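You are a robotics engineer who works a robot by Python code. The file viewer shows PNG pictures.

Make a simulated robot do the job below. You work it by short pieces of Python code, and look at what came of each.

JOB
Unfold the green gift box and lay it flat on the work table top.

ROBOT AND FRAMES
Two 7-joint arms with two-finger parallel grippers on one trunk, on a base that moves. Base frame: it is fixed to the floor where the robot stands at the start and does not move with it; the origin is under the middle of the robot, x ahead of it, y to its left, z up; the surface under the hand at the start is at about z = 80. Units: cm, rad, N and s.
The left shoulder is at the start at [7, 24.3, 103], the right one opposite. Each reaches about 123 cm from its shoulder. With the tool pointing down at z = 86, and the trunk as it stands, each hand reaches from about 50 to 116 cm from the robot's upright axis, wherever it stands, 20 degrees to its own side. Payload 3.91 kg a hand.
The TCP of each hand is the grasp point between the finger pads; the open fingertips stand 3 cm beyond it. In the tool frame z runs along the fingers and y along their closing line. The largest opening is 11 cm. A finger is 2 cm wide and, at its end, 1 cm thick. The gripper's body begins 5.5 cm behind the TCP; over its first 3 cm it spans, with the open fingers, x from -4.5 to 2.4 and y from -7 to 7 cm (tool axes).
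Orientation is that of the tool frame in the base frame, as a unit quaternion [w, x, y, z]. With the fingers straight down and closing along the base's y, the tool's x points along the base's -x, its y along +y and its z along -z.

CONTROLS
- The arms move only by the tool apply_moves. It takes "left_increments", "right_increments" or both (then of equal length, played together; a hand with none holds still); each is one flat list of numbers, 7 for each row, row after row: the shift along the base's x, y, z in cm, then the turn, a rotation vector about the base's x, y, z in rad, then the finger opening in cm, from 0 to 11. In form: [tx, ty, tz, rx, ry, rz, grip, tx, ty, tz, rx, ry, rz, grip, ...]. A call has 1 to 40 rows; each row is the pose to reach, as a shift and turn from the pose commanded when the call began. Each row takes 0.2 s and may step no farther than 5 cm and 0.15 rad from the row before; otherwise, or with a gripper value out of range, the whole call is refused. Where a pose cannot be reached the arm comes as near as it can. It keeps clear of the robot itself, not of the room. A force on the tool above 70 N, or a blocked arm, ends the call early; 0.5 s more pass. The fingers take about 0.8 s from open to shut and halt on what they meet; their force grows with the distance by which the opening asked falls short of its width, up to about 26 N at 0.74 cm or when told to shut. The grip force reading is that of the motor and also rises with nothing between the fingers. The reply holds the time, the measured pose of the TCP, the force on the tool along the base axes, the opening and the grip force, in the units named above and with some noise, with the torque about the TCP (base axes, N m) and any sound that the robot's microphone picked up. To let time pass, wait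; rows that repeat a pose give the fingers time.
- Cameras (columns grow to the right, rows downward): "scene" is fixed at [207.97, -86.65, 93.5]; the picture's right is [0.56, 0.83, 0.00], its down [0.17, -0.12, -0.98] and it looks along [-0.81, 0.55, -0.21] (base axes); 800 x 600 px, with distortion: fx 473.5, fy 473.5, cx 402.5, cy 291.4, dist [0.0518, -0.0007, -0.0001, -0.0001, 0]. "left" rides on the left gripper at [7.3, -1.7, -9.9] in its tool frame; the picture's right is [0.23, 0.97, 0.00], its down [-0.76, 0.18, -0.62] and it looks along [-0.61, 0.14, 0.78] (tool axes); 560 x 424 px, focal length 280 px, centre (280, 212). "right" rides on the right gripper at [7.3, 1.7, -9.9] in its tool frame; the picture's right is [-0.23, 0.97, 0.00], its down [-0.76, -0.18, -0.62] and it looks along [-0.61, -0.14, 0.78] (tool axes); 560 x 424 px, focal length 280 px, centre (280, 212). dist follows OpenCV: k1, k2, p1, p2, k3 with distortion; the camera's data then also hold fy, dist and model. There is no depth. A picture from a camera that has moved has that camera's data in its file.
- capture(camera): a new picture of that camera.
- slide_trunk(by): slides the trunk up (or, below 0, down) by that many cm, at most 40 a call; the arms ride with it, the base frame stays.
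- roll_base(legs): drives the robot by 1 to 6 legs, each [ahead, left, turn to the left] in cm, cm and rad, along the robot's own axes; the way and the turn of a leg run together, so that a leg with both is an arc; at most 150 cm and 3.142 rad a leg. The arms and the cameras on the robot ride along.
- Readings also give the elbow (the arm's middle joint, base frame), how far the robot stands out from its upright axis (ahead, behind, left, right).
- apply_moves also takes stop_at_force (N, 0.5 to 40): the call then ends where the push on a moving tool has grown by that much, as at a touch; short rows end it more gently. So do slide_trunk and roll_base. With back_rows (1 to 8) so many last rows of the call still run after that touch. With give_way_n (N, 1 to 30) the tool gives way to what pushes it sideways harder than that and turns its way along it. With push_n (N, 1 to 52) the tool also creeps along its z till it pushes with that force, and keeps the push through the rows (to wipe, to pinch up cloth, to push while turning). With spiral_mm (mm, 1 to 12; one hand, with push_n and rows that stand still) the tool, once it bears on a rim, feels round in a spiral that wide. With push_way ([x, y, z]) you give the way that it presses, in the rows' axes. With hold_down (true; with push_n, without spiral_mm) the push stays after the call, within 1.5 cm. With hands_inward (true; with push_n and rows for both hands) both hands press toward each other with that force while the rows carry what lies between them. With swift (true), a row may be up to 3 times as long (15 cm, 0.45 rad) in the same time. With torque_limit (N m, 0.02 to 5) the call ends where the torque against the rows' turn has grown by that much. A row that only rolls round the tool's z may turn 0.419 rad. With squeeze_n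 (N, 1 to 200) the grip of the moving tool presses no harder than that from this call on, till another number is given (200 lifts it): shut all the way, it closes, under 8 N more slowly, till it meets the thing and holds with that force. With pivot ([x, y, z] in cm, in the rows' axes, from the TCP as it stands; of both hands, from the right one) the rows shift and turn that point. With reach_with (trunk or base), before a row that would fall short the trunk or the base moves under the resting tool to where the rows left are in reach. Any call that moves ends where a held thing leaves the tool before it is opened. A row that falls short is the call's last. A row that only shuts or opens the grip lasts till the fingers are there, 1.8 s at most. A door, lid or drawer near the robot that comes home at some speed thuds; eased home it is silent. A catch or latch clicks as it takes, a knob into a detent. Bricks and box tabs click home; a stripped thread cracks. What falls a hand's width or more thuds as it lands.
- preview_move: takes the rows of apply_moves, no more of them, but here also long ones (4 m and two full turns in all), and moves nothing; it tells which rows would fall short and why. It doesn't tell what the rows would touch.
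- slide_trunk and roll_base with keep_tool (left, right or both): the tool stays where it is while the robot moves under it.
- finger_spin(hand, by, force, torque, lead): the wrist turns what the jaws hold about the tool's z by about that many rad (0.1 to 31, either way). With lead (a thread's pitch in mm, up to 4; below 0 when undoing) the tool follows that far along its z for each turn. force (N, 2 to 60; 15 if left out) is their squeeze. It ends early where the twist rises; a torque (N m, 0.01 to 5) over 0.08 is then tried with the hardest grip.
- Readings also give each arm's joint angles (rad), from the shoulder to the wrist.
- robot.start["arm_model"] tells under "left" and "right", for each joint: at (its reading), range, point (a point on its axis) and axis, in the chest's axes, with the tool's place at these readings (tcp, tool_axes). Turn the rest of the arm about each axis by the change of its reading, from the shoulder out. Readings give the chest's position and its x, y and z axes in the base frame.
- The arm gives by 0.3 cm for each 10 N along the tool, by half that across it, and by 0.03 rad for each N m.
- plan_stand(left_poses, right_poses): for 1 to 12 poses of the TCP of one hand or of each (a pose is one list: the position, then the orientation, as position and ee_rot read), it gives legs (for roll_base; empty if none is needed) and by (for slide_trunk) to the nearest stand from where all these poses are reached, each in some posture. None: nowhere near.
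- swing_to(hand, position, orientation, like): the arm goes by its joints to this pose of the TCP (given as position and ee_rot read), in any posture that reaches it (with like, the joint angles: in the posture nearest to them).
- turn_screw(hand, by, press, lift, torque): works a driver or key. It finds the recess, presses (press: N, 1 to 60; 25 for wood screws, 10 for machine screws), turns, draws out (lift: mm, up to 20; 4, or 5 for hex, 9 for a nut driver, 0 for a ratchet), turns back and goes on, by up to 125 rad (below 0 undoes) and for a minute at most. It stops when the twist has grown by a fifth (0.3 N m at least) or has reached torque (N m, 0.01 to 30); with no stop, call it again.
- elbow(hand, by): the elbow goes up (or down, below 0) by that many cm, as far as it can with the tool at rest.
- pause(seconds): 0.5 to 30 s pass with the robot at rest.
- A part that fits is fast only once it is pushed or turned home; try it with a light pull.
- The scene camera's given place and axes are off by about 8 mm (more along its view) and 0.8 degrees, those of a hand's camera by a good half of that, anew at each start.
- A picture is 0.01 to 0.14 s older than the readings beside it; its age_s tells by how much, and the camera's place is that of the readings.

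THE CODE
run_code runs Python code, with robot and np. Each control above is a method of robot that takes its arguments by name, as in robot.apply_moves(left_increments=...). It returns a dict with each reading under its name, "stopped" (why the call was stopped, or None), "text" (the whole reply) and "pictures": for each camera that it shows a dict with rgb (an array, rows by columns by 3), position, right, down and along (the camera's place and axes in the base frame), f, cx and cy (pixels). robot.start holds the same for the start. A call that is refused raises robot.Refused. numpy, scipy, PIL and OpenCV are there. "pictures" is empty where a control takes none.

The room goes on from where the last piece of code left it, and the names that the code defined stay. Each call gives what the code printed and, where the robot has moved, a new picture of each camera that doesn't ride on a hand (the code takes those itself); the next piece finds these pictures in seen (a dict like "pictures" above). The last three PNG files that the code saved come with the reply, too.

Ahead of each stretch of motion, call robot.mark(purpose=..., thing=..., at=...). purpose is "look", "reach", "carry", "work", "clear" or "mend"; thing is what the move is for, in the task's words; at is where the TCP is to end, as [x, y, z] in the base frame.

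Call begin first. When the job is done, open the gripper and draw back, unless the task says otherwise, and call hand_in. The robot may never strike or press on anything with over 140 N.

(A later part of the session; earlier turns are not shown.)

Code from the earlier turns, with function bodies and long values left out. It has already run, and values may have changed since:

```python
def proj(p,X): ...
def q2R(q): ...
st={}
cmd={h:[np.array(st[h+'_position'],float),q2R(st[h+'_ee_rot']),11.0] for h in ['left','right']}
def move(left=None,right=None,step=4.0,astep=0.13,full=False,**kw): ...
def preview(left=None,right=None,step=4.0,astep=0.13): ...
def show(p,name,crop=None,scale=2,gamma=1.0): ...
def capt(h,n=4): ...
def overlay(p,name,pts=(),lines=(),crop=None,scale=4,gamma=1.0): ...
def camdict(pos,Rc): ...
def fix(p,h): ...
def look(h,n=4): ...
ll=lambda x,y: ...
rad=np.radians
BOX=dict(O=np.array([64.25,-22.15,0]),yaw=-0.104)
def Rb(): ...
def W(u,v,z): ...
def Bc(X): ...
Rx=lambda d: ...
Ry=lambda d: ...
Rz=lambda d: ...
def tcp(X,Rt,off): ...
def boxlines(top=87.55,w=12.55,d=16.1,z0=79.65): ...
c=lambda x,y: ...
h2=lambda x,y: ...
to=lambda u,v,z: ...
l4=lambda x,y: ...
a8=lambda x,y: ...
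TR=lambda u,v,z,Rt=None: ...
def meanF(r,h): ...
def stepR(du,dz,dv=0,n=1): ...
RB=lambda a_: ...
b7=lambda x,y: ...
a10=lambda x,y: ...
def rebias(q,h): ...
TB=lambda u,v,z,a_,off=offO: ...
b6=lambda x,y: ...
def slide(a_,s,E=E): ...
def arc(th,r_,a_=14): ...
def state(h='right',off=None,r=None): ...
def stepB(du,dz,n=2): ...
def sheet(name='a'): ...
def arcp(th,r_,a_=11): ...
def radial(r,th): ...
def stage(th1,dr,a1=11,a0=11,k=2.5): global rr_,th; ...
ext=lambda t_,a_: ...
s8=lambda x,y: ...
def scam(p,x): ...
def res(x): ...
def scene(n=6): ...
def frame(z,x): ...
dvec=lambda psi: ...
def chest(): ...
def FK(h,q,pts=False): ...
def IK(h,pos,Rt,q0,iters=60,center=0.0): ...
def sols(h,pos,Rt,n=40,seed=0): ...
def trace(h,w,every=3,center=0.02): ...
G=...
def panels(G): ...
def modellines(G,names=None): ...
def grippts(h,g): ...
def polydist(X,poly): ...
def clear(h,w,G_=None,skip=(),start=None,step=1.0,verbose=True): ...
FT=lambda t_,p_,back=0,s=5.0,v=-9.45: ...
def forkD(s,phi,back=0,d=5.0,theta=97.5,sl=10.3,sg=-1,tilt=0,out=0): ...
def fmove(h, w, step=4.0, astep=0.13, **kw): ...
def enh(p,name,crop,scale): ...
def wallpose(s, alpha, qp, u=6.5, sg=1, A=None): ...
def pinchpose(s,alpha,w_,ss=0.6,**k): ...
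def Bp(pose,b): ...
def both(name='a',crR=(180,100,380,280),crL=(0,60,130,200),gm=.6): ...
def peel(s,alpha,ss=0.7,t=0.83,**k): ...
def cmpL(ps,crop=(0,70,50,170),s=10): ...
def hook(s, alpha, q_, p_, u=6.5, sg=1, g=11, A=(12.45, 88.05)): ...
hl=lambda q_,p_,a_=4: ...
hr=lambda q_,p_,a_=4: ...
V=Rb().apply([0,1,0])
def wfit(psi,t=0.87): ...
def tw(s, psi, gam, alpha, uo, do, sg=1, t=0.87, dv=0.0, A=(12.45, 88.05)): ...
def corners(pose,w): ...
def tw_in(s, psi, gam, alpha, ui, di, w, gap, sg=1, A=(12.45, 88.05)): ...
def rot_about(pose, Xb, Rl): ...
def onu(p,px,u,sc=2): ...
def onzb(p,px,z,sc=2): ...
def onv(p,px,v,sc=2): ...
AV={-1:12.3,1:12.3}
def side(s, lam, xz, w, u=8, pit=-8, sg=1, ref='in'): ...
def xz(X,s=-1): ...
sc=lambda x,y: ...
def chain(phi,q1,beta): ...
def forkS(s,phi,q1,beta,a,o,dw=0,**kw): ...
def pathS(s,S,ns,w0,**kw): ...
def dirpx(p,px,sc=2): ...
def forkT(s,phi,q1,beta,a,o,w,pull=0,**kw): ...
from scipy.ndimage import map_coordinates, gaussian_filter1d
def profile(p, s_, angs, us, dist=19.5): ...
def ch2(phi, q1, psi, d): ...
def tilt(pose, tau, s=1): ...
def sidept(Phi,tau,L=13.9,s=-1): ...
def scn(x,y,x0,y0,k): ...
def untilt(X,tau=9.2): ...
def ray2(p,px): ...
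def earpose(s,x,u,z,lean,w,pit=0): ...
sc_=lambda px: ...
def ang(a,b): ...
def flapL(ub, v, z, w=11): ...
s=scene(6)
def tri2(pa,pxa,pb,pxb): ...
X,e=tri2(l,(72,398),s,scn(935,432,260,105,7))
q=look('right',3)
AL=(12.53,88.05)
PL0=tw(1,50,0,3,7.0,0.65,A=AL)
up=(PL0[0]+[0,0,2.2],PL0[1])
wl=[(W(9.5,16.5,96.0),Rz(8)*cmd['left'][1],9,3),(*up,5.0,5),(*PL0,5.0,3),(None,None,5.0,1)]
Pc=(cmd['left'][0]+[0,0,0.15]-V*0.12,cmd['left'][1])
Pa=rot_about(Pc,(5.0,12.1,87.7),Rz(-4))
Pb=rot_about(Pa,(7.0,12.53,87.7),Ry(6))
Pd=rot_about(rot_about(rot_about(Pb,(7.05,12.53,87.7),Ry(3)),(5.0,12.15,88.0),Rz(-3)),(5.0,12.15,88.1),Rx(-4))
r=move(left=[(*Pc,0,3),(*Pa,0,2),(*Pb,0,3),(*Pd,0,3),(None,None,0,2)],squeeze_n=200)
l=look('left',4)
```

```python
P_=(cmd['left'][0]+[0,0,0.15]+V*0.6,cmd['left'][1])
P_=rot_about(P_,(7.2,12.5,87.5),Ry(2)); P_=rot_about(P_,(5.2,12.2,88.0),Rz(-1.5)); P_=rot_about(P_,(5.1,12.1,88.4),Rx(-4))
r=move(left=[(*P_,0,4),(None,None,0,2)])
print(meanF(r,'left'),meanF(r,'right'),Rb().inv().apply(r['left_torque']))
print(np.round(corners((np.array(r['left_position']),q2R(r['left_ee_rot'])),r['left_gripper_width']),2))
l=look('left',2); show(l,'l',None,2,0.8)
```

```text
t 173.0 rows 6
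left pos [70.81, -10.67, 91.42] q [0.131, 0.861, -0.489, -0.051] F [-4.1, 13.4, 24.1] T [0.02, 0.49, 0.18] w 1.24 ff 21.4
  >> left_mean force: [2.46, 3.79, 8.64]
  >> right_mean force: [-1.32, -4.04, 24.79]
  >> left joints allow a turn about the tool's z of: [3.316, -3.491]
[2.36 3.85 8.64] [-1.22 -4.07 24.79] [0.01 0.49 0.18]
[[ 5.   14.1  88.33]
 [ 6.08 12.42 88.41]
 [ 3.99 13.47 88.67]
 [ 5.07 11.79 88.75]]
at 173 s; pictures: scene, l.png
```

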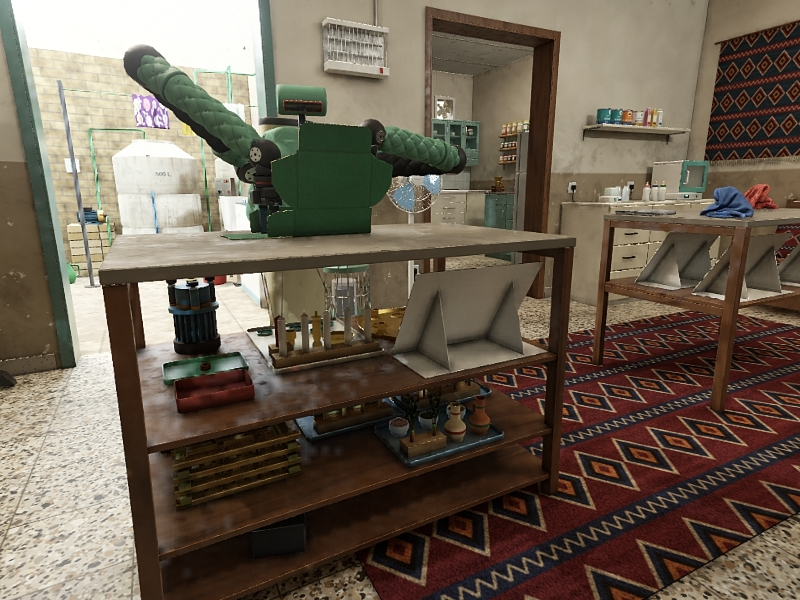

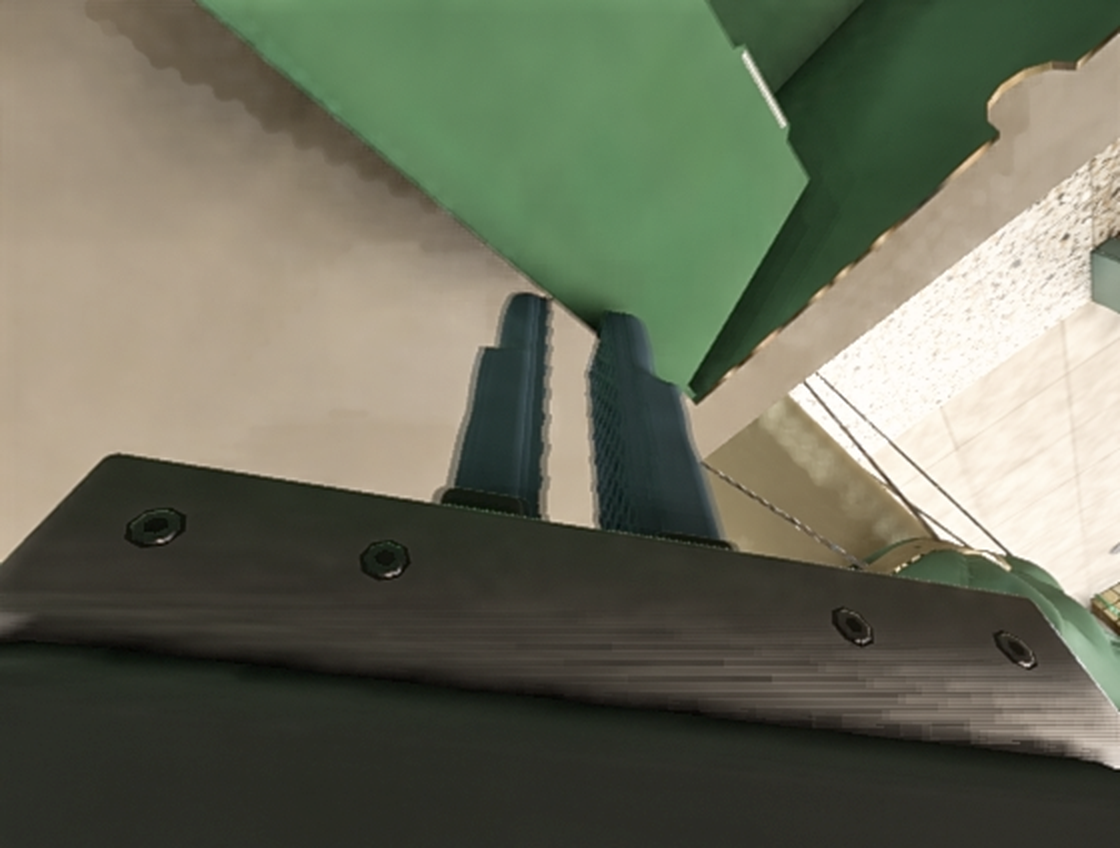

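```python
AV[1]=12.33
p_=cmd['left'][0]; r_=cmd['left'][1]
pre=side(1,17,(-8.5,7.6),11,u=7.9)
robot.mark(purpose='reach',thing='free edge of the left inner panel',at=list(side(1,22,(-5.4,4.7),11)[0]))
wl=[(p_+[0,0,2.6],r_,0,2),(*pre,8)]
G.update(outL=80,s1L=-20,s2L=130); clear('left',wl); preview(left=wl)
r=move(left=wl,right=[(cmd['right'][0]+[0,0,0.45],None,9,3)])
l=look('left',3); show(l,'l',None,2,0.8)
```

```text
left {'lid': (np.float64(1.63), 0.52, [9.3, -3.9, -9.0]), 'tuck': (np.float64(1.82), 0.04, [9.3, -3.9, -13.0]), 'earBL': (np.float64(1.92), 0.57, [1.0, -2.8, 3.0]), 'earFL': (np.float64(0.52), 0.04, [1.0, -1.0, 3.0]), 'outL': (np.float64(0.79), 0.04, [-1.0, -1.0, 3.0]), 'stripL': (np.float64(0.17), 0.04, [-1.0, -1.0, 3.0]), 'innerL': (np.float64(0.17), 0.04, [-1.0, -1.0, 3.0])}
every row is in reach
STOPPED stopped in row 2 (left hand): the held thing left the tool; the commanded pose is now the measured one
t 174.2 rows 11
left pos [70.81, -11.07, 91.65] q [0.132, 0.855, -0.5, -0.046] F [-1.0, -0.8, 6.5] T [-0.06, -0.01, 0.01] w 0.0 ff 19.4
right pos [72.57, -40.57, 83.24] q [0.001, 0.717, 0.697, -0.001] F [0.4, -0.9, 3.8] T [0.03, 0.05, 0.01] w 8.98 ff 0.1
  >> left joints allow a turn about the tool's z of: [3.316, -3.491]
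  >> right joints allow a turn about the tool's z of: [4.014, -2.094]
  >> stopped in row 2 (left hand): the held thing left the tool; the commanded pose is now the measured one
at 174 s; pictures: scene, l.png
```

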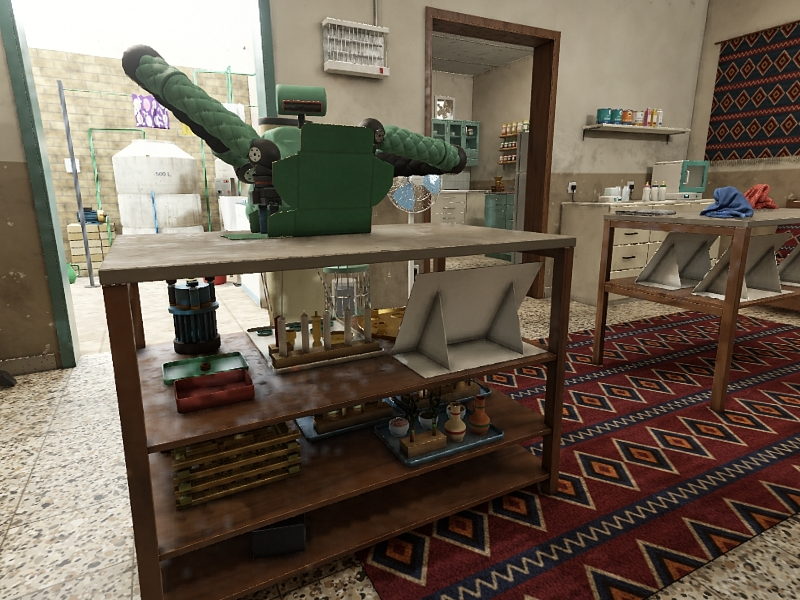

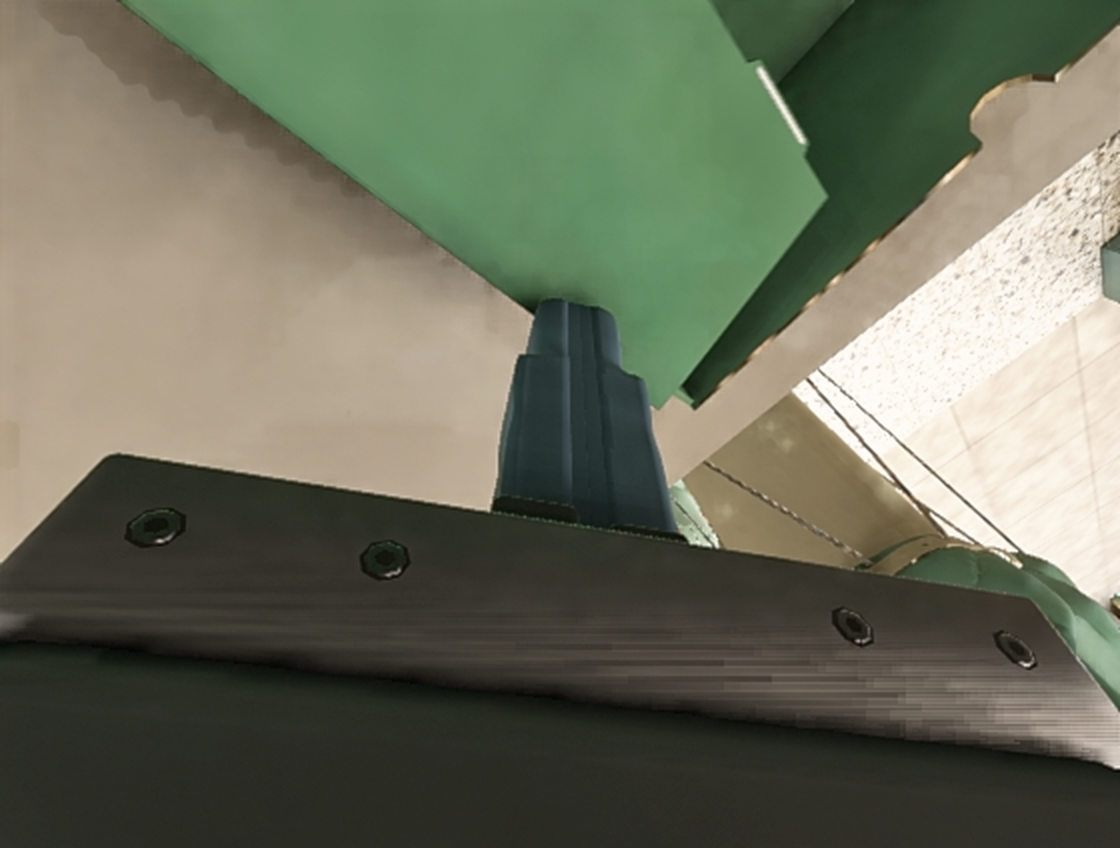

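```python
p_=cmd['left'][0]; r_=cmd['left'][1]
wl=[(p_+[0,0,1.6],r_,1.5,1),(*pre,8)]
clear('left',wl)
r=move(left=wl,right=[(cmd['right'][0]-[0,0,0.25],None,9,2)])
l=look('left',3); show(l,'l',None,2,0.8)
```

```text
left {'lid': (np.float64(1.52), 0.5, [9.3, -3.9, -9.0]), 'tuck': (np.float64(1.68), 0.36, [9.3, -3.9, -11.0]), 'earBL': (np.float64(1.74), 0.05, [1.0, -4.1, 3.0]), 'earFL': (np.float64(1.73), 0.18, [1.0, -1.2, 3.0]), 'outL': (np.float64(0.57), 0.05, [1.0, -4.1, 3.0]), 'stripL': (np.float64(0.12), 0.05, [1.0, -4.1, 3.0]), 'innerL': (np.float64(0.04), 0.05, [1.0, -4.1, 3.0])}
t 177.1 rows 11
left pos [72.45, -15.69, 91.99] q [-0.148, 0.986, -0.019, 0.074] F [-0.2, 0.5, 0.5] T [0.0, -0.01, -0.01] w 10.99 ff 0.0
right pos [72.63, -40.51, 83.34] q [0.001, 0.716, 0.698, -0.002] F [-0.1, -3.1, 9.2] T [-0.05, 0.1, 0.04] w 8.99 ff 0.1
  >> left joints allow a turn about the tool's z of: [4.363, -1.571]
  >> right joints allow a turn about the tool's z of: [4.014, -2.094]
at 177 s; pictures: scene, l.png
```

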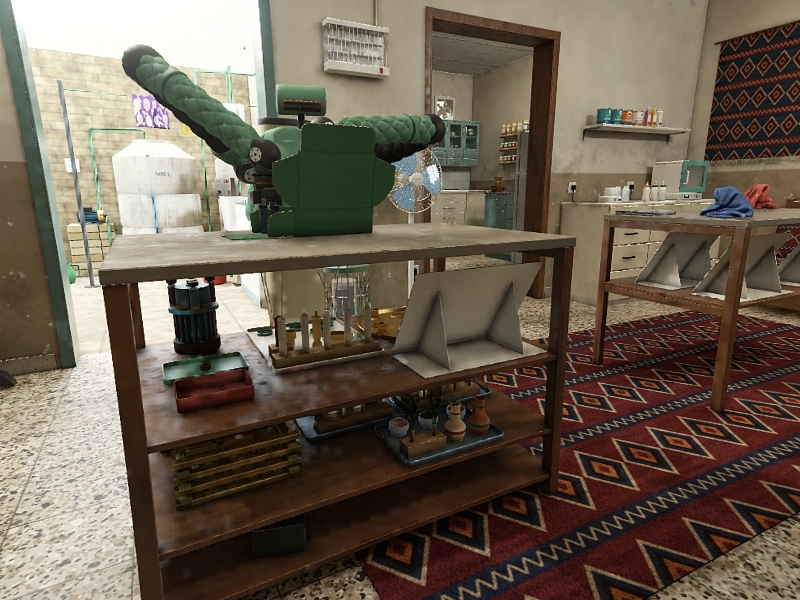

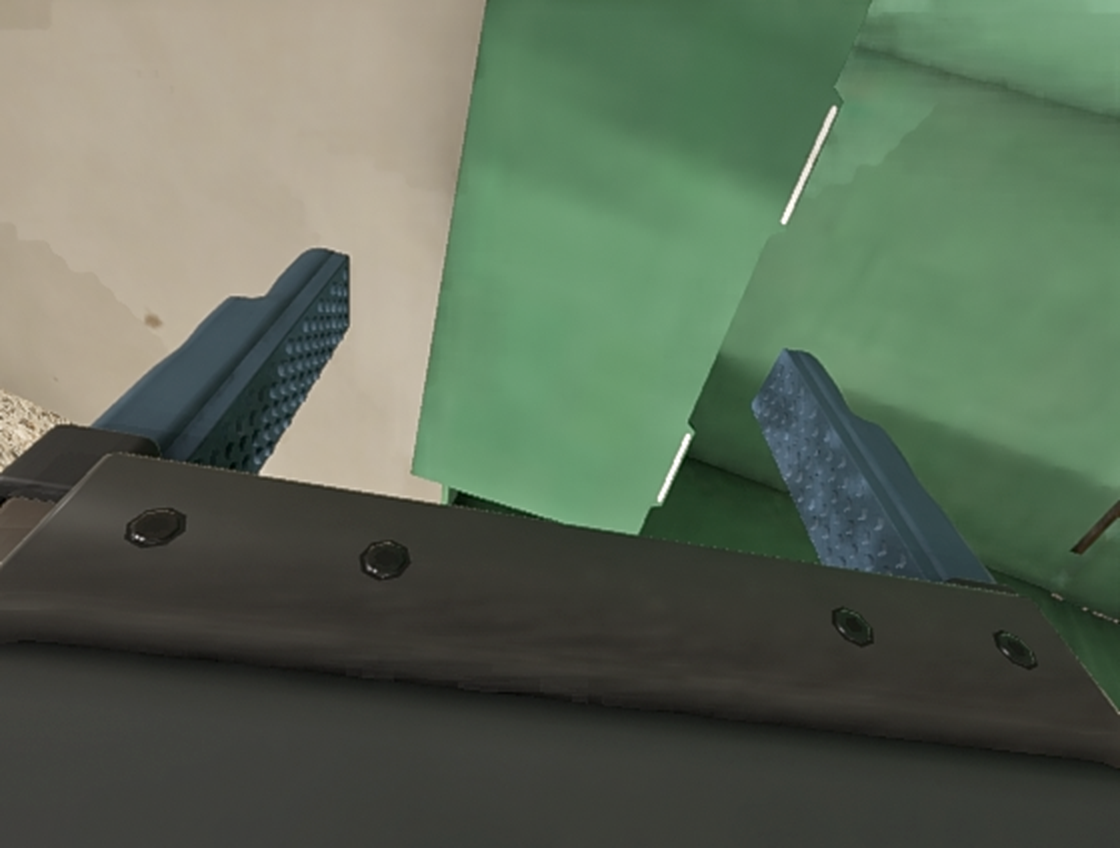

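```python
for z in (85.5,86,86.5,87): 
    a,b=onzb(l,(660,506),z),onzb(l,(843,103),z); c_=onzb(l,(720,350),z); print('tabs',z,np.round(a,2),np.round(b,2),round(np.linalg.norm(a-b),2),np.round(c_,2))
for z in (86.5,): print('ref right', np.linalg.norm(onzb(q,(0,0),80.33)-onzb(q,(0,0),80.33)))
for z in (88,88.3,88.6):
    print('C',z,np.round(onzb(l,(412,473),z),2),np.round(onzb(l,(486,0),z),2))
print('floor',[np.round(onzb(l,px,80.33),2) for px in [(690,457),(1075,552),(1110,622),(862,48),(1118,118)]])
print('ear',np.round(onzb(l,(452,497),87.5),2))
print('slots in q',[np.round(onzb(q,px,80.33),2) for px in [(277,238),(409,207),(628,152),(785,114)]])
s=scene(6); show(s,'s',(260,105,420,245),7,0.8)
```

```text
tabs 85.5 [ 1.4   5.34 85.5 ] [14.5   4.96 85.5 ] 13.1 [ 7.59  5.46 85.5 ]
tabs 86 [ 1.74  5.39 86.  ] [14.45  5.03 86.  ] 12.72 [ 7.75  5.51 86.  ]
tabs 86.5 [ 2.07  5.45 86.5 ] [14.41  5.1  86.5 ] 12.34 [ 7.91  5.57 86.5 ]
tabs 87 [ 2.41  5.51 87.  ] [14.36  5.17 87.  ] 11.96 [ 8.06  5.62 87.  ]
ref right 0.0
C 88 [ 0.9  13.85 88.  ] [14.46 13.51 88.  ]
C 88.3 [ 1.14 13.71 88.3 ] [14.43 13.38 88.3 ]
C 88.6 [ 1.39 13.58 88.6 ] [14.4  13.25 88.6 ]
floor [array([ 0.93,  4.36, 80.33]), array([  2.55, -10.94,  80.33]), array([  0.04, -13.96,  80.33]), array([16.45,  4.39, 80.33]), array([16.29, -3.21, 80.33])]
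ear [ 0.09 12.45 87.5 ]
slots in q [array([  2.32, -11.66,  80.33]), array([  5.61, -11.69,  80.33]), array([ 10.61, -11.67,  80.33]), array([ 13.86, -11.68,  80.33])]
at 177 s; pictures: s.png
```

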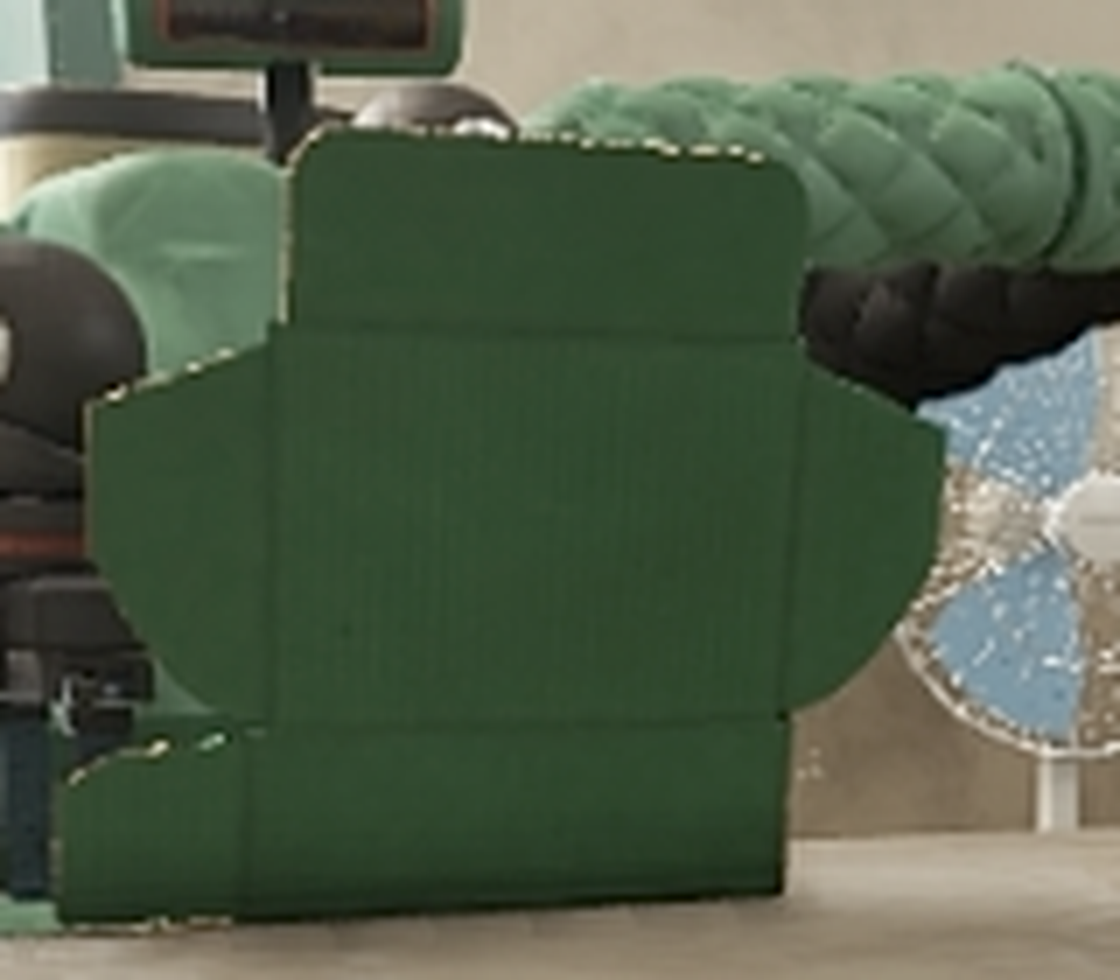

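```python
q=look('right',4); show(q,'q',None,2,0.8)
print(np.round(Bc(l['position']),2))
show(l,'l2',(190,215,340,280),8,0.7)
```

```text
[ 12.94   7.28 102.67]
at 177 s; pictures: q.png, l2.png
```

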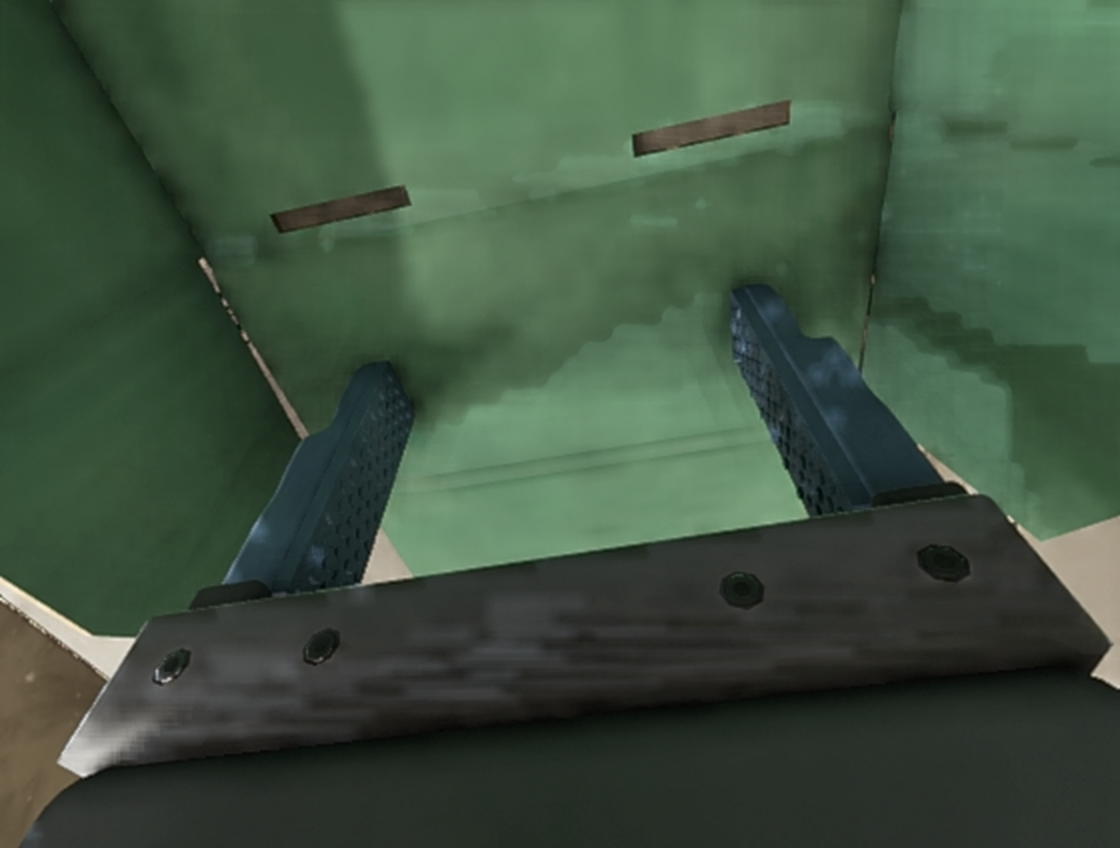

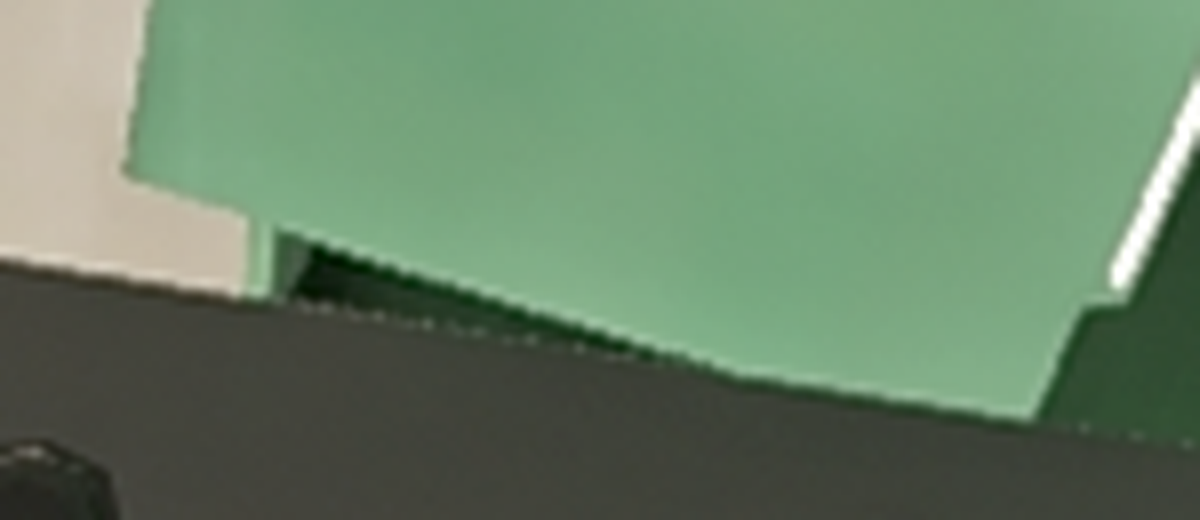

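```python
sl=np.array([onzb(q,px,80.33) for px in [(275,223),(409,196),(633,146),(790,112)]]); print(np.round(sl,2))
dy=np.polyfit(sl[:,0],sl[:,1],1)[0]; cen=sl.mean(0); print(dy,cen)
dyaw=-0.022
Xc=W(*cen); BOX['yaw']+=dyaw; O_new=Xc-Rb().apply([8.05,-11.68,0]); BOX['O']=np.array([O_new[0],O_new[1],0.]); U=Rb().apply([1,0,0]); V=Rb().apply([0,1,0])
print(BOX)
z8=lambda x,y:((x/8+190)*2,(y/8+215)*2)
for u_ in (0.3,0.5,0.7):
    a,b=xz(onu(l,z8(127,175),u_),1),xz(onu(l,z8(700,365),u_),1); print(u_,np.round(a,2),np.round(b,2),round(90-np.degrees(np.arctan2(a[1]-b[1],a[0]-b[0])),1))
print('ear',np.round(onzb(l,z8(262,260),87.5),2))
for z in (86,86.5,87): print(z,np.round(onzb(l,(720,350),z),2),np.round(onzb(l,(660,506),z),2),np.round(onzb(l,(843,103),z),2))
print([np.round(onzb(l,px,80.33),2) for px in [(690,457),(862,48),(1118,118)]],np.round(onzb(l,(486,0),88.3),2),np.round(onzb(l,(412,473),88.3),2))
```

```text
[[  2.62 -11.23  80.33]
 [  5.84 -11.37  80.33]
 [ 10.83 -11.48  80.33]
 [ 14.03 -11.58  80.33]]
-0.02939542839216313 [  8.33 -11.41  80.33]
{'O': array([ 65.35, -23.59,   0.  ]), 'yaw': -0.047}
0.3 [0.94 8.13] [-4.15  7.71] 85.4
0.5 [0.84 8.37] [-4.16  7.96] 85.4
0.7 [0.74 8.61] [-4.18  8.21] 85.4
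ear [-0.73 12.25 87.5 ]
86 [ 7.1   5.23 86.  ] [ 1.09  4.98 86.  ] [13.81  4.89 86.  ]
86.5 [ 7.25  5.29 86.5 ] [ 1.42  5.04 86.5 ] [13.76  4.96 86.5 ]
87 [ 7.41  5.34 87.  ] [ 1.76  5.11 87.  ] [13.71  5.03 87.  ]
[array([ 0.3 ,  3.92, 80.33]), array([15.82,  4.3 , 80.33]), array([15.83, -3.3 , 80.33])] [13.6  13.24 88.3 ] [ 0.31 13.28 88.3 ]
at 177 s; pictures: none, as the robot has not moved
```

```python
q=look('right',12)
def profz(p,vs,us,z=80.33):
    out=[]
    for v_ in vs:
        px=np.array(proj(p,np.array([W(u_,v_,z) for u_ in us]))); out.append(map_coordinates(p['rgb'][:,:,1].astype(float),[px[:,1],px[:,0]],order=1).mean())
    return np.array(out)
print(np.round(Bc(q['position']),2))
for us in (np.linspace(3,6,40),np.linspace(7,10,40)):
    vs=np.arange(-19.4,-21.4,-0.05); pr=profz(q,vs,us); print(np.round(np.c_[vs,pr],2).tolist())
vs=np.arange(-11.8,-12.8,-0.05); print(np.round(np.c_[vs,profz(q,vs,np.linspace(6,10,40))],2).tolist())
enh(q,'q2',(190,195,400,290),6)
```

```text
[ 9.66 -8.71 93.18]
[[-19.4, 130.46], [-19.45, 130.01], [-19.5, 129.75], [-19.55, 129.55], [-19.6, 129.14], [-19.65, 128.49], [-19.7, 127.92], [-19.75, 127.37], [-19.8, 126.5], [-19.85, 123.35], [-19.9, 116.27], [-19.95, 111.06], [-20.0, 111.31], [-20.05, 113.64], [-20.1, 116.36], [-20.15, 118.98], [-20.2, 121.47], [-20.25, 123.9], [-20.3, 125.4], [-20.35, 125.81], [-20.4, 126.04], [-20.45, 125.98], [-20.5, 124.78], [-20.55, 120.78], [-20.6, 116.27], [-20.65, 115.74], [-20.7, 117.91], [-20.75, 120.5], [-20.8, 123.1], [-20.85, 125.62], [-20.9, 127.96], [-20.95, 129.59], [-21.0, 130.36], [-21.05, 130.9], [-21.1, 131.44], [-21.15, 131.85], [-21.2, 132.23], [-21.25, 132.7], [-21.3, 133.13], [-21.35, 133.53]]
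[[-19.4, 134.1], [-19.45, 133.94], [-19.5, 133.72], [-19.55, 133.18], [-19.6, 132.27], [-19.65, 131.18], [-19.7, 130.12], [-19.75, 129.14], [-19.8, 127.85], [-19.85, 124.76], [-19.9, 117.68], [-19.95, 111.61], [-20.0, 111.19], [-20.05, 113.49], [-20.1, 116.12], [-20.15, 118.66], [-20.2, 121.28], [-20.25, 123.73], [-20.3, 124.78], [-20.35, 124.34], [-20.4, 123.56], [-20.45, 122.59], [-20.5, 121.09], [-20.55, 117.41], [-20.6, 113.29], [-20.65, 112.93], [-20.7, 115.08], [-20.75, 117.64], [-20.8, 120.12], [-20.85, 122.5], [-20.9, 124.73], [-20.95, 126.55], [-21.0, 127.62], [-21.05, 128.25], [-21.1, 128.75], [-21.15, 129.28], [-21.2, 129.84], [-21.25, 130.45], [-21.3, 131.13], [-21.35, 131.69]]
[[-11.8, 119.81], [-11.85, 119.79], [-11.9, 118.41], [-11.95, 116.54], [-12.0, 114.86], [-12.05, 113.54], [-12.1, 112.24], [-12.15, 111.46], [-12.2, 110.63], [-12.25, 109.35], [-12.3, 104.56], [-12.35, 97.08], [-12.4, 96.15], [-12.45, 96.15], [-12.5, 96.28], [-12.55, 97.12], [-12.6, 98.57], [-12.65, 100.38], [-12.7, 101.41], [-12.75, 101.78]]
at 177 s; pictures: q2.png
```

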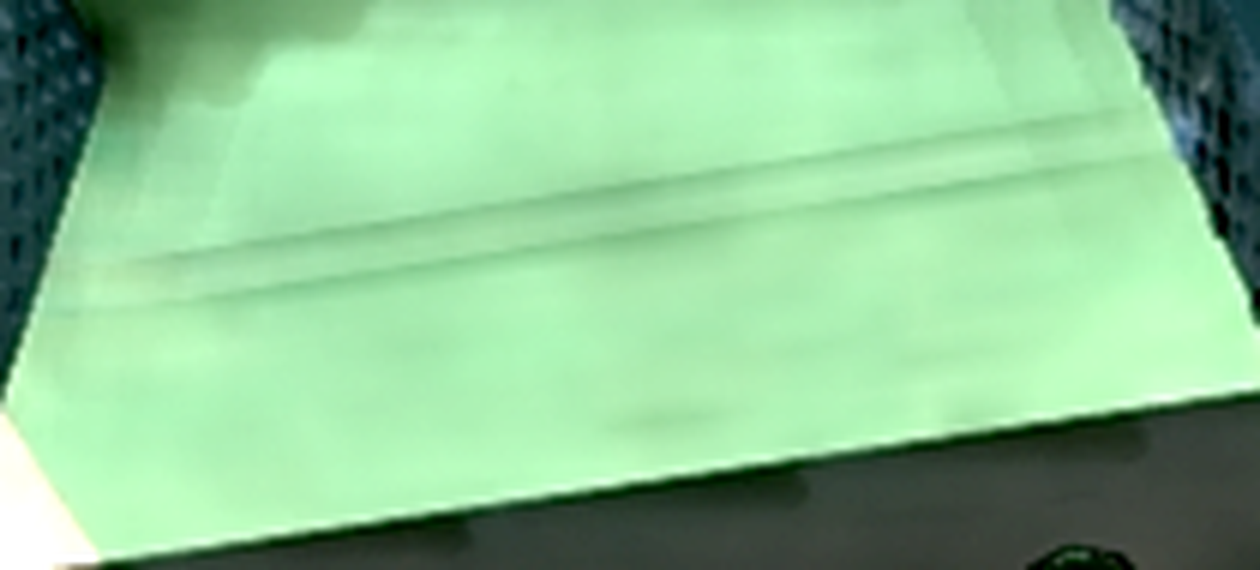

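```python
AV[1]=12.42
robot.mark(purpose='work',thing='left inner panel',at=list(side(1,25,(-1.1,6.5),4.2)[0]))
wl=[(*side(1,21,(-7.2,6.0),11,u=7.7),2),(*side(1,23,(-4.2,6.2),8,u=7.7),3),(*side(1,25,(-1.15,6.6),4.2,u=7.7),3),(None,None,4.2,1)]
preview(left=wl)
r=move(left=wl)
l=look('left',3); show(l,'l',None,2,0.8)
print(np.round([xz(c_,1) for c_ in corners((np.array(st['left_position']),q2R(st['left_ee_rot'])),4.2)],2),np.round(xz(Bc(l['position']),1),2))
```

```text
every row is in reach
t 179.0 rows 9
left pos [73.18, -11.77, 90.28] q [-0.217, 0.973, -0.036, 0.076] F [0.2, 1.8, 5.2] T [0.18, 0.01, -0.06] w 4.13 ff 1.4
  >> left joints allow a turn about the tool's z of: [4.363, -1.571]
[[ 2.98  8.16]
 [ 2.86  8.43]
 [-0.82  6.37]
 [-0.93  6.63]] [-2.89 20.45]
at 179 s; pictures: scene, l.png
```

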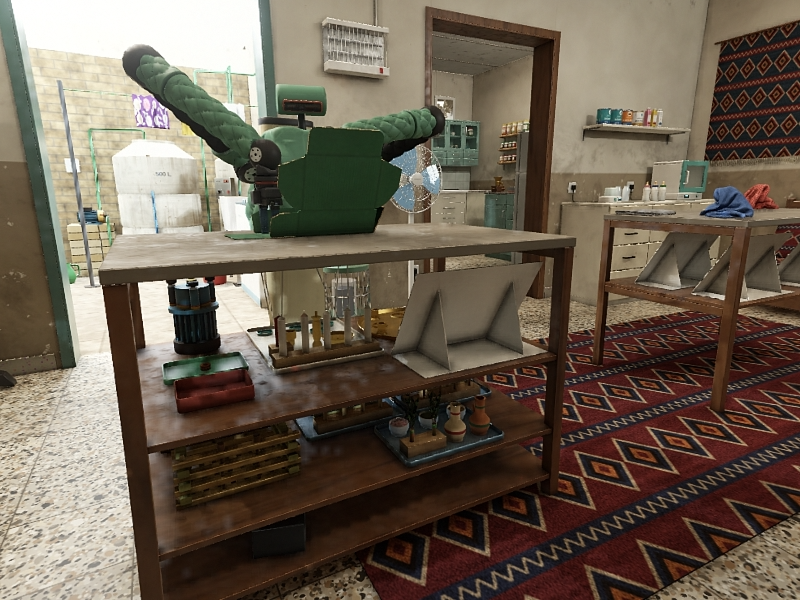

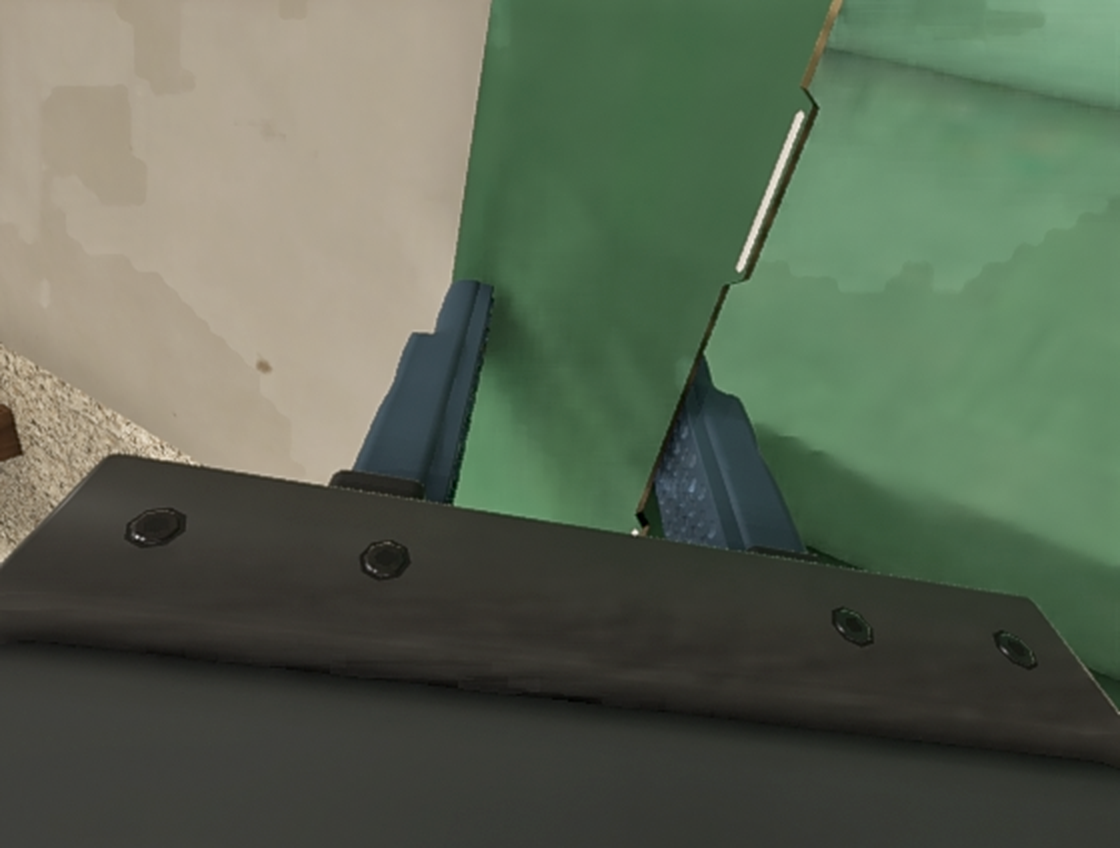

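```python
o=xz(Bc(l['position']),1)
def vang(p,px,s_=1):
    d=dirpx(p,px); return np.degrees(np.arctan2(s_*d[1],-d[2]))
aF=np.mean([vang(l,px) for px in [(724,287),(636,513),(803,85)]]); aFb=np.mean([vang(l,px) for px in [(730,288),(810,88)]]); aC=np.mean([vang(l,px) for px in [(492,0),(454,270)]])
print(aF,aFb,aC)
for z in (8.5,9,9.5,10,10.5): print('F',z,round(o[0]+(o[1]-z)*np.tan(rad(aF)),2),'pad',round(-0.87-(z-6.5)*0.466,2), 'tabspan',np.round(onzb(l,(724,287),80.2+z)[0]-onzb(l,(638,513),80.2+z)[0],2),np.round(onzb(l,(803,85),80.2+z)[0]-onzb(l,(638,513),80.2+z)[0],2))
for z in (6,6.5,7,7.5): x=o[0]+(o[1]-z)*np.tan(rad(aC)); print('C',z,round(x,2),round(np.hypot(x,z),2))
s=scene(6); G.update(back=66,lid=-3,outL=55,s1L=-35,s2L=140)
overlay(s,'s',lines=modellines(G,['back','lid','tuck','outL']),crop=(260,105,420,245),scale=7,gamma=0.8)
q=look('right',3); show(q,'q',None,2,0.8)
```

```text
3.911978611635346 3.30556372209149 30.567078093740832
F 8.5 -2.07 pad -1.8 tabspan 6.02 9.64
F 9 -2.1 pad -2.04 tabspan 5.77 9.24
F 9.5 -2.14 pad -2.27 tabspan 5.51 8.84
F 10 -2.17 pad -2.5 tabspan 5.26 8.43
F 10.5 -2.21 pad -2.73 tabspan 5.01 8.03
C 6 5.65 8.24
C 6.5 5.35 8.42
C 7 5.06 8.64
C 7.5 4.76 8.88
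at 179 s; pictures: s.png, q.png
```

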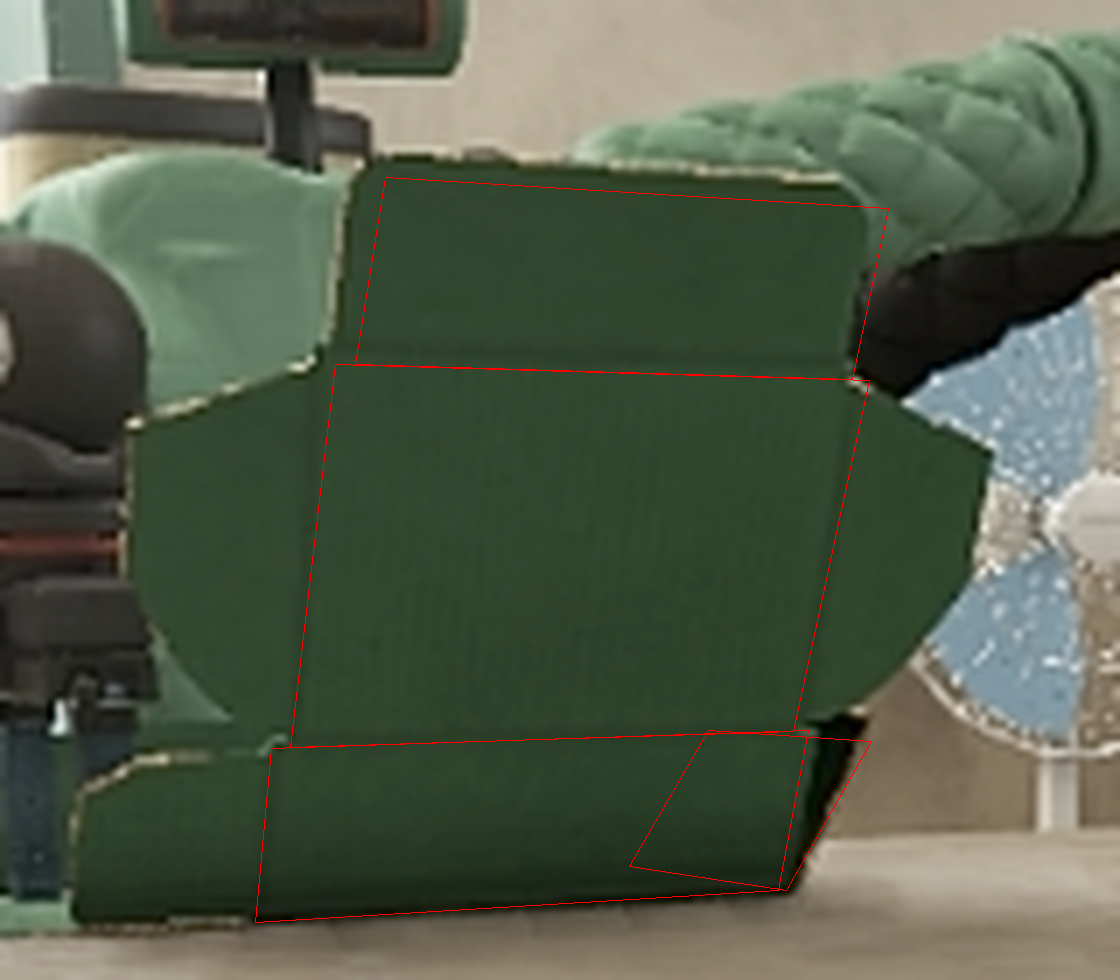

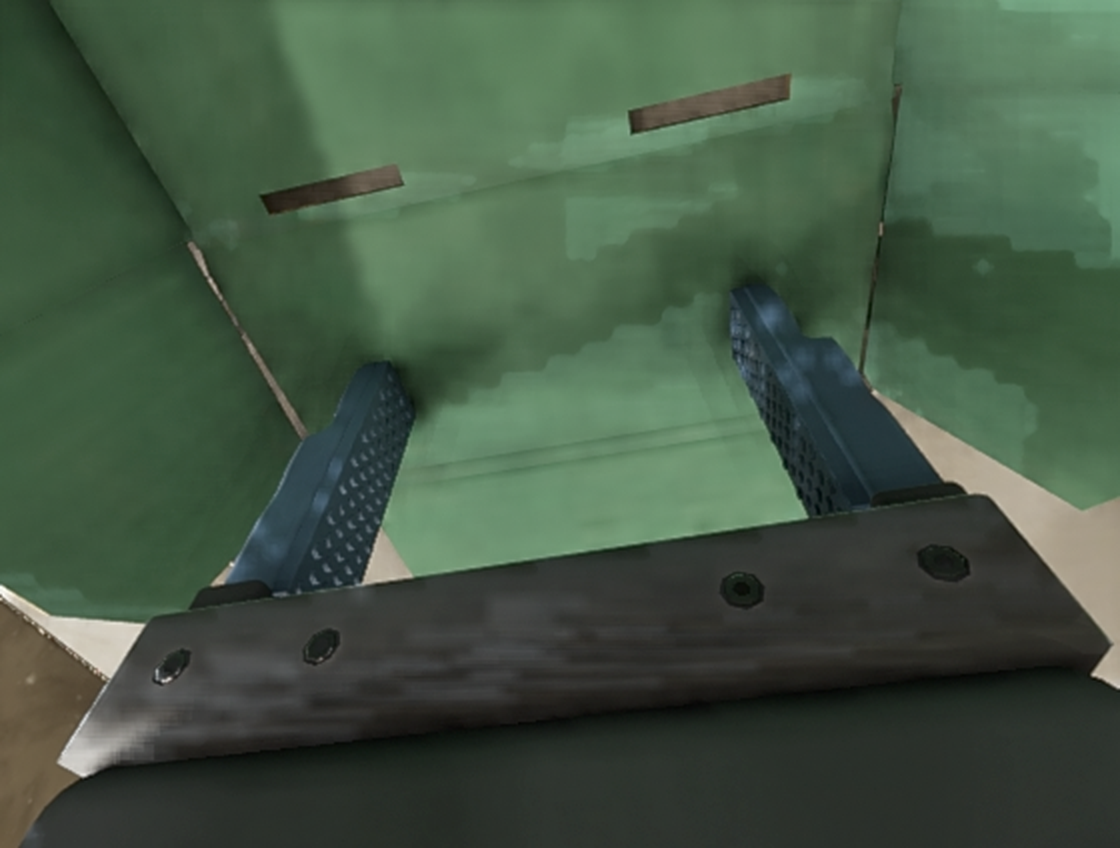

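```python
def reframe(q,pxs,v0=-11.68,u0=8.05,k=0.75):
    global U,V
    sl=np.array([onzb(q,px,80.33) for px in pxs]); dy=np.polyfit(sl[:,0],sl[:,1],1)[0]; cen=sl.mean(0); print(np.round(cen,2),round(dy,3))
    Xc=W(*cen); BOX['yaw']+=dy*k; O_new=Xc-Rb().apply([u0,v0,0]); BOX['O']=np.array([O_new[0],O_new[1],0.]); U=Rb().apply([1,0,0]); V=Rb().apply([0,1,0]); print(BOX)
reframe(q,[(263,203),(401,175),(630,122),(790,87)],k=0.5)
AV[1]=12.4
print(np.round([xz(c_,1) for c_ in corners((np.array(st['left_position']),q2R(st['left_ee_rot'])),4.13)],2),Bc(st['left_position']))
SL=np.array([(31,-35,108,47,3.3),(27,-35,124,36,3.1),(22,-35,144,26,2.9),(16,-35,168,17,2.6),(12,-35,195,11,2.3),(12,-35,222,9,2.1)],float)
f0=forkS(1,*SL[0],u=7.7); print(np.round([xz(c_,1) for c_ in corners(f0[:2],f0[2])],2),f0[2])
```

```text
[  7.93 -11.12  80.33] -0.008
{'O': array([ 65.31, -22.99,   0.  ]), 'yaw': np.float64(-0.05093182775430931)}
[[ 2.4   8.15]
 [ 2.3   8.41]
 [-1.33  6.38]
 [-1.44  6.65]] [ 7.29 11.61 90.28]
[[ 2.42  7.59]
 [ 2.3   7.84]
 [-1.14  5.93]
 [-1.26  6.18]] 3.934712123204151
at 179 s; pictures: none, as the robot has not moved
```

```python
SL[0]=(28.5,-35,109,46,3.2); SL[1]=(25,-35,125,35,3.1); SL[2]=(21,-35,145,25,2.9)
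pa=pathS(1,SL,[3,3,3,4,4],3.9,u=7.5); print([w_[2] for w_ in pa])
G.update(back=70,lid=-3,outL=78,s1L=-35,s2L=5)
clear('left',pa,skip=('innerL','stripL','outL','earFL','earBL')); preview(left=pa)
r=move(left=pa[:3],right=[(cmd['right'][0]-[0,0,0.2],None,9,2)])
r=fmove('left',pa[3:]+[(None,None,pa[-1][2],2)])
print(meanF(r,'left'),Rb().inv().apply(r['left_torque']))
l=look('left',10); show(l,'l',None,2,0.7)
s=scene(6); show(s,'s',(340,150,430,245),11,0.7)
```

```text
[3.25, 2.85, 2.5, 2.18, 1.86, 1.54, 1.54, 1.22, 1.22, 0.9, 0.9, 0.9, 0.58, 0.58, 0.58, 0.58, 0.58]
left {}
every row is in reach
t 180.1 rows 3
left pos [72.96, -11.84, 91.91] q [-0.18, 0.98, -0.033, 0.072] F [3.2, 3.1, 5.1] T [0.43, 0.01, -0.04] w 2.63 ff 10.0
right pos [72.59, -40.38, 83.25] q [0.001, 0.715, 0.699, 0.0] F [-0.9, 1.9, 16.9] T [0.09, 0.18, -0.01] w 9.0 ff 0.1
  >> left joints allow a turn about the tool's z of: [4.363, -1.571]
  >> right joints allow a turn about the tool's z of: [4.014, -2.094]
STOPPED stopped in row 6 (left hand): the held thing left the tool; the commanded pose is now the measured one
t 181.8 rows 16
left pos [73.05, -10.34, 94.79] q [-0.029, 0.997, -0.022, 0.072] F [-0.1, 0.1, 0.1] T [0.0, 0.03, -0.02] w 1.16 ff 0.2
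  >> left joints allow a turn about the tool's z of: [4.363, -1.571]
  >> stopped in row 6 (left hand): the held thing left the tool; the commanded pose is now the measured one
STOPPED stopped in row 5 (left hand): the held thing left the tool; the commanded pose is now the measured one
t 183.2 rows 12
left pos [73.07, -8.5, 95.82] q [0.085, 0.994, -0.021, 0.07] F [-0.1, 0.0, -0.8] T [0.02, -0.03, -0.02] w 0.8 ff 1.5
  >> left joints allow a turn about the tool's z of: [4.189, -1.571]
  >> stopped in row 5 (left hand): the held thing left the tool; the commanded pose is now the measured one
STOPPED stopped in row 8 (left hand): the held thing left the tool; the commanded pose is now the measured one
t 185.1 rows 9
left pos [73.41, -3.7, 94.7] q [0.392, 0.918, 0.005, 0.054] F [-0.1, 0.0, -0.2] T [0.06, 0.02, -0.02] w 0.62 ff 2.1
  >> left joints allow a turn about the tool's z of: [4.189, -3.142]
  >> stopped in row 8 (left hand): the held thing left the tool; the commanded pose is now the measured one
t 186.6 rows 3
left pos [73.42, -3.17, 94.19] q [0.428, 0.902, 0.006, 0.052] F [0.0, -0.5, 0.0] T [0.03, -0.02, 0.0] w 0.63 ff 2.6
  >> left_mean force: [-0.18, 0.04, 0.14]
  >> right_mean force: [0.24, -0.19, -0.15]
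  >> left joints allow a turn about the tool's z of: [4.189, -1.92]
[-0.18  0.03  0.14] [ 0.03 -0.02  0.  ]
at 187 s; pictures: scene, l.png, s.png
```

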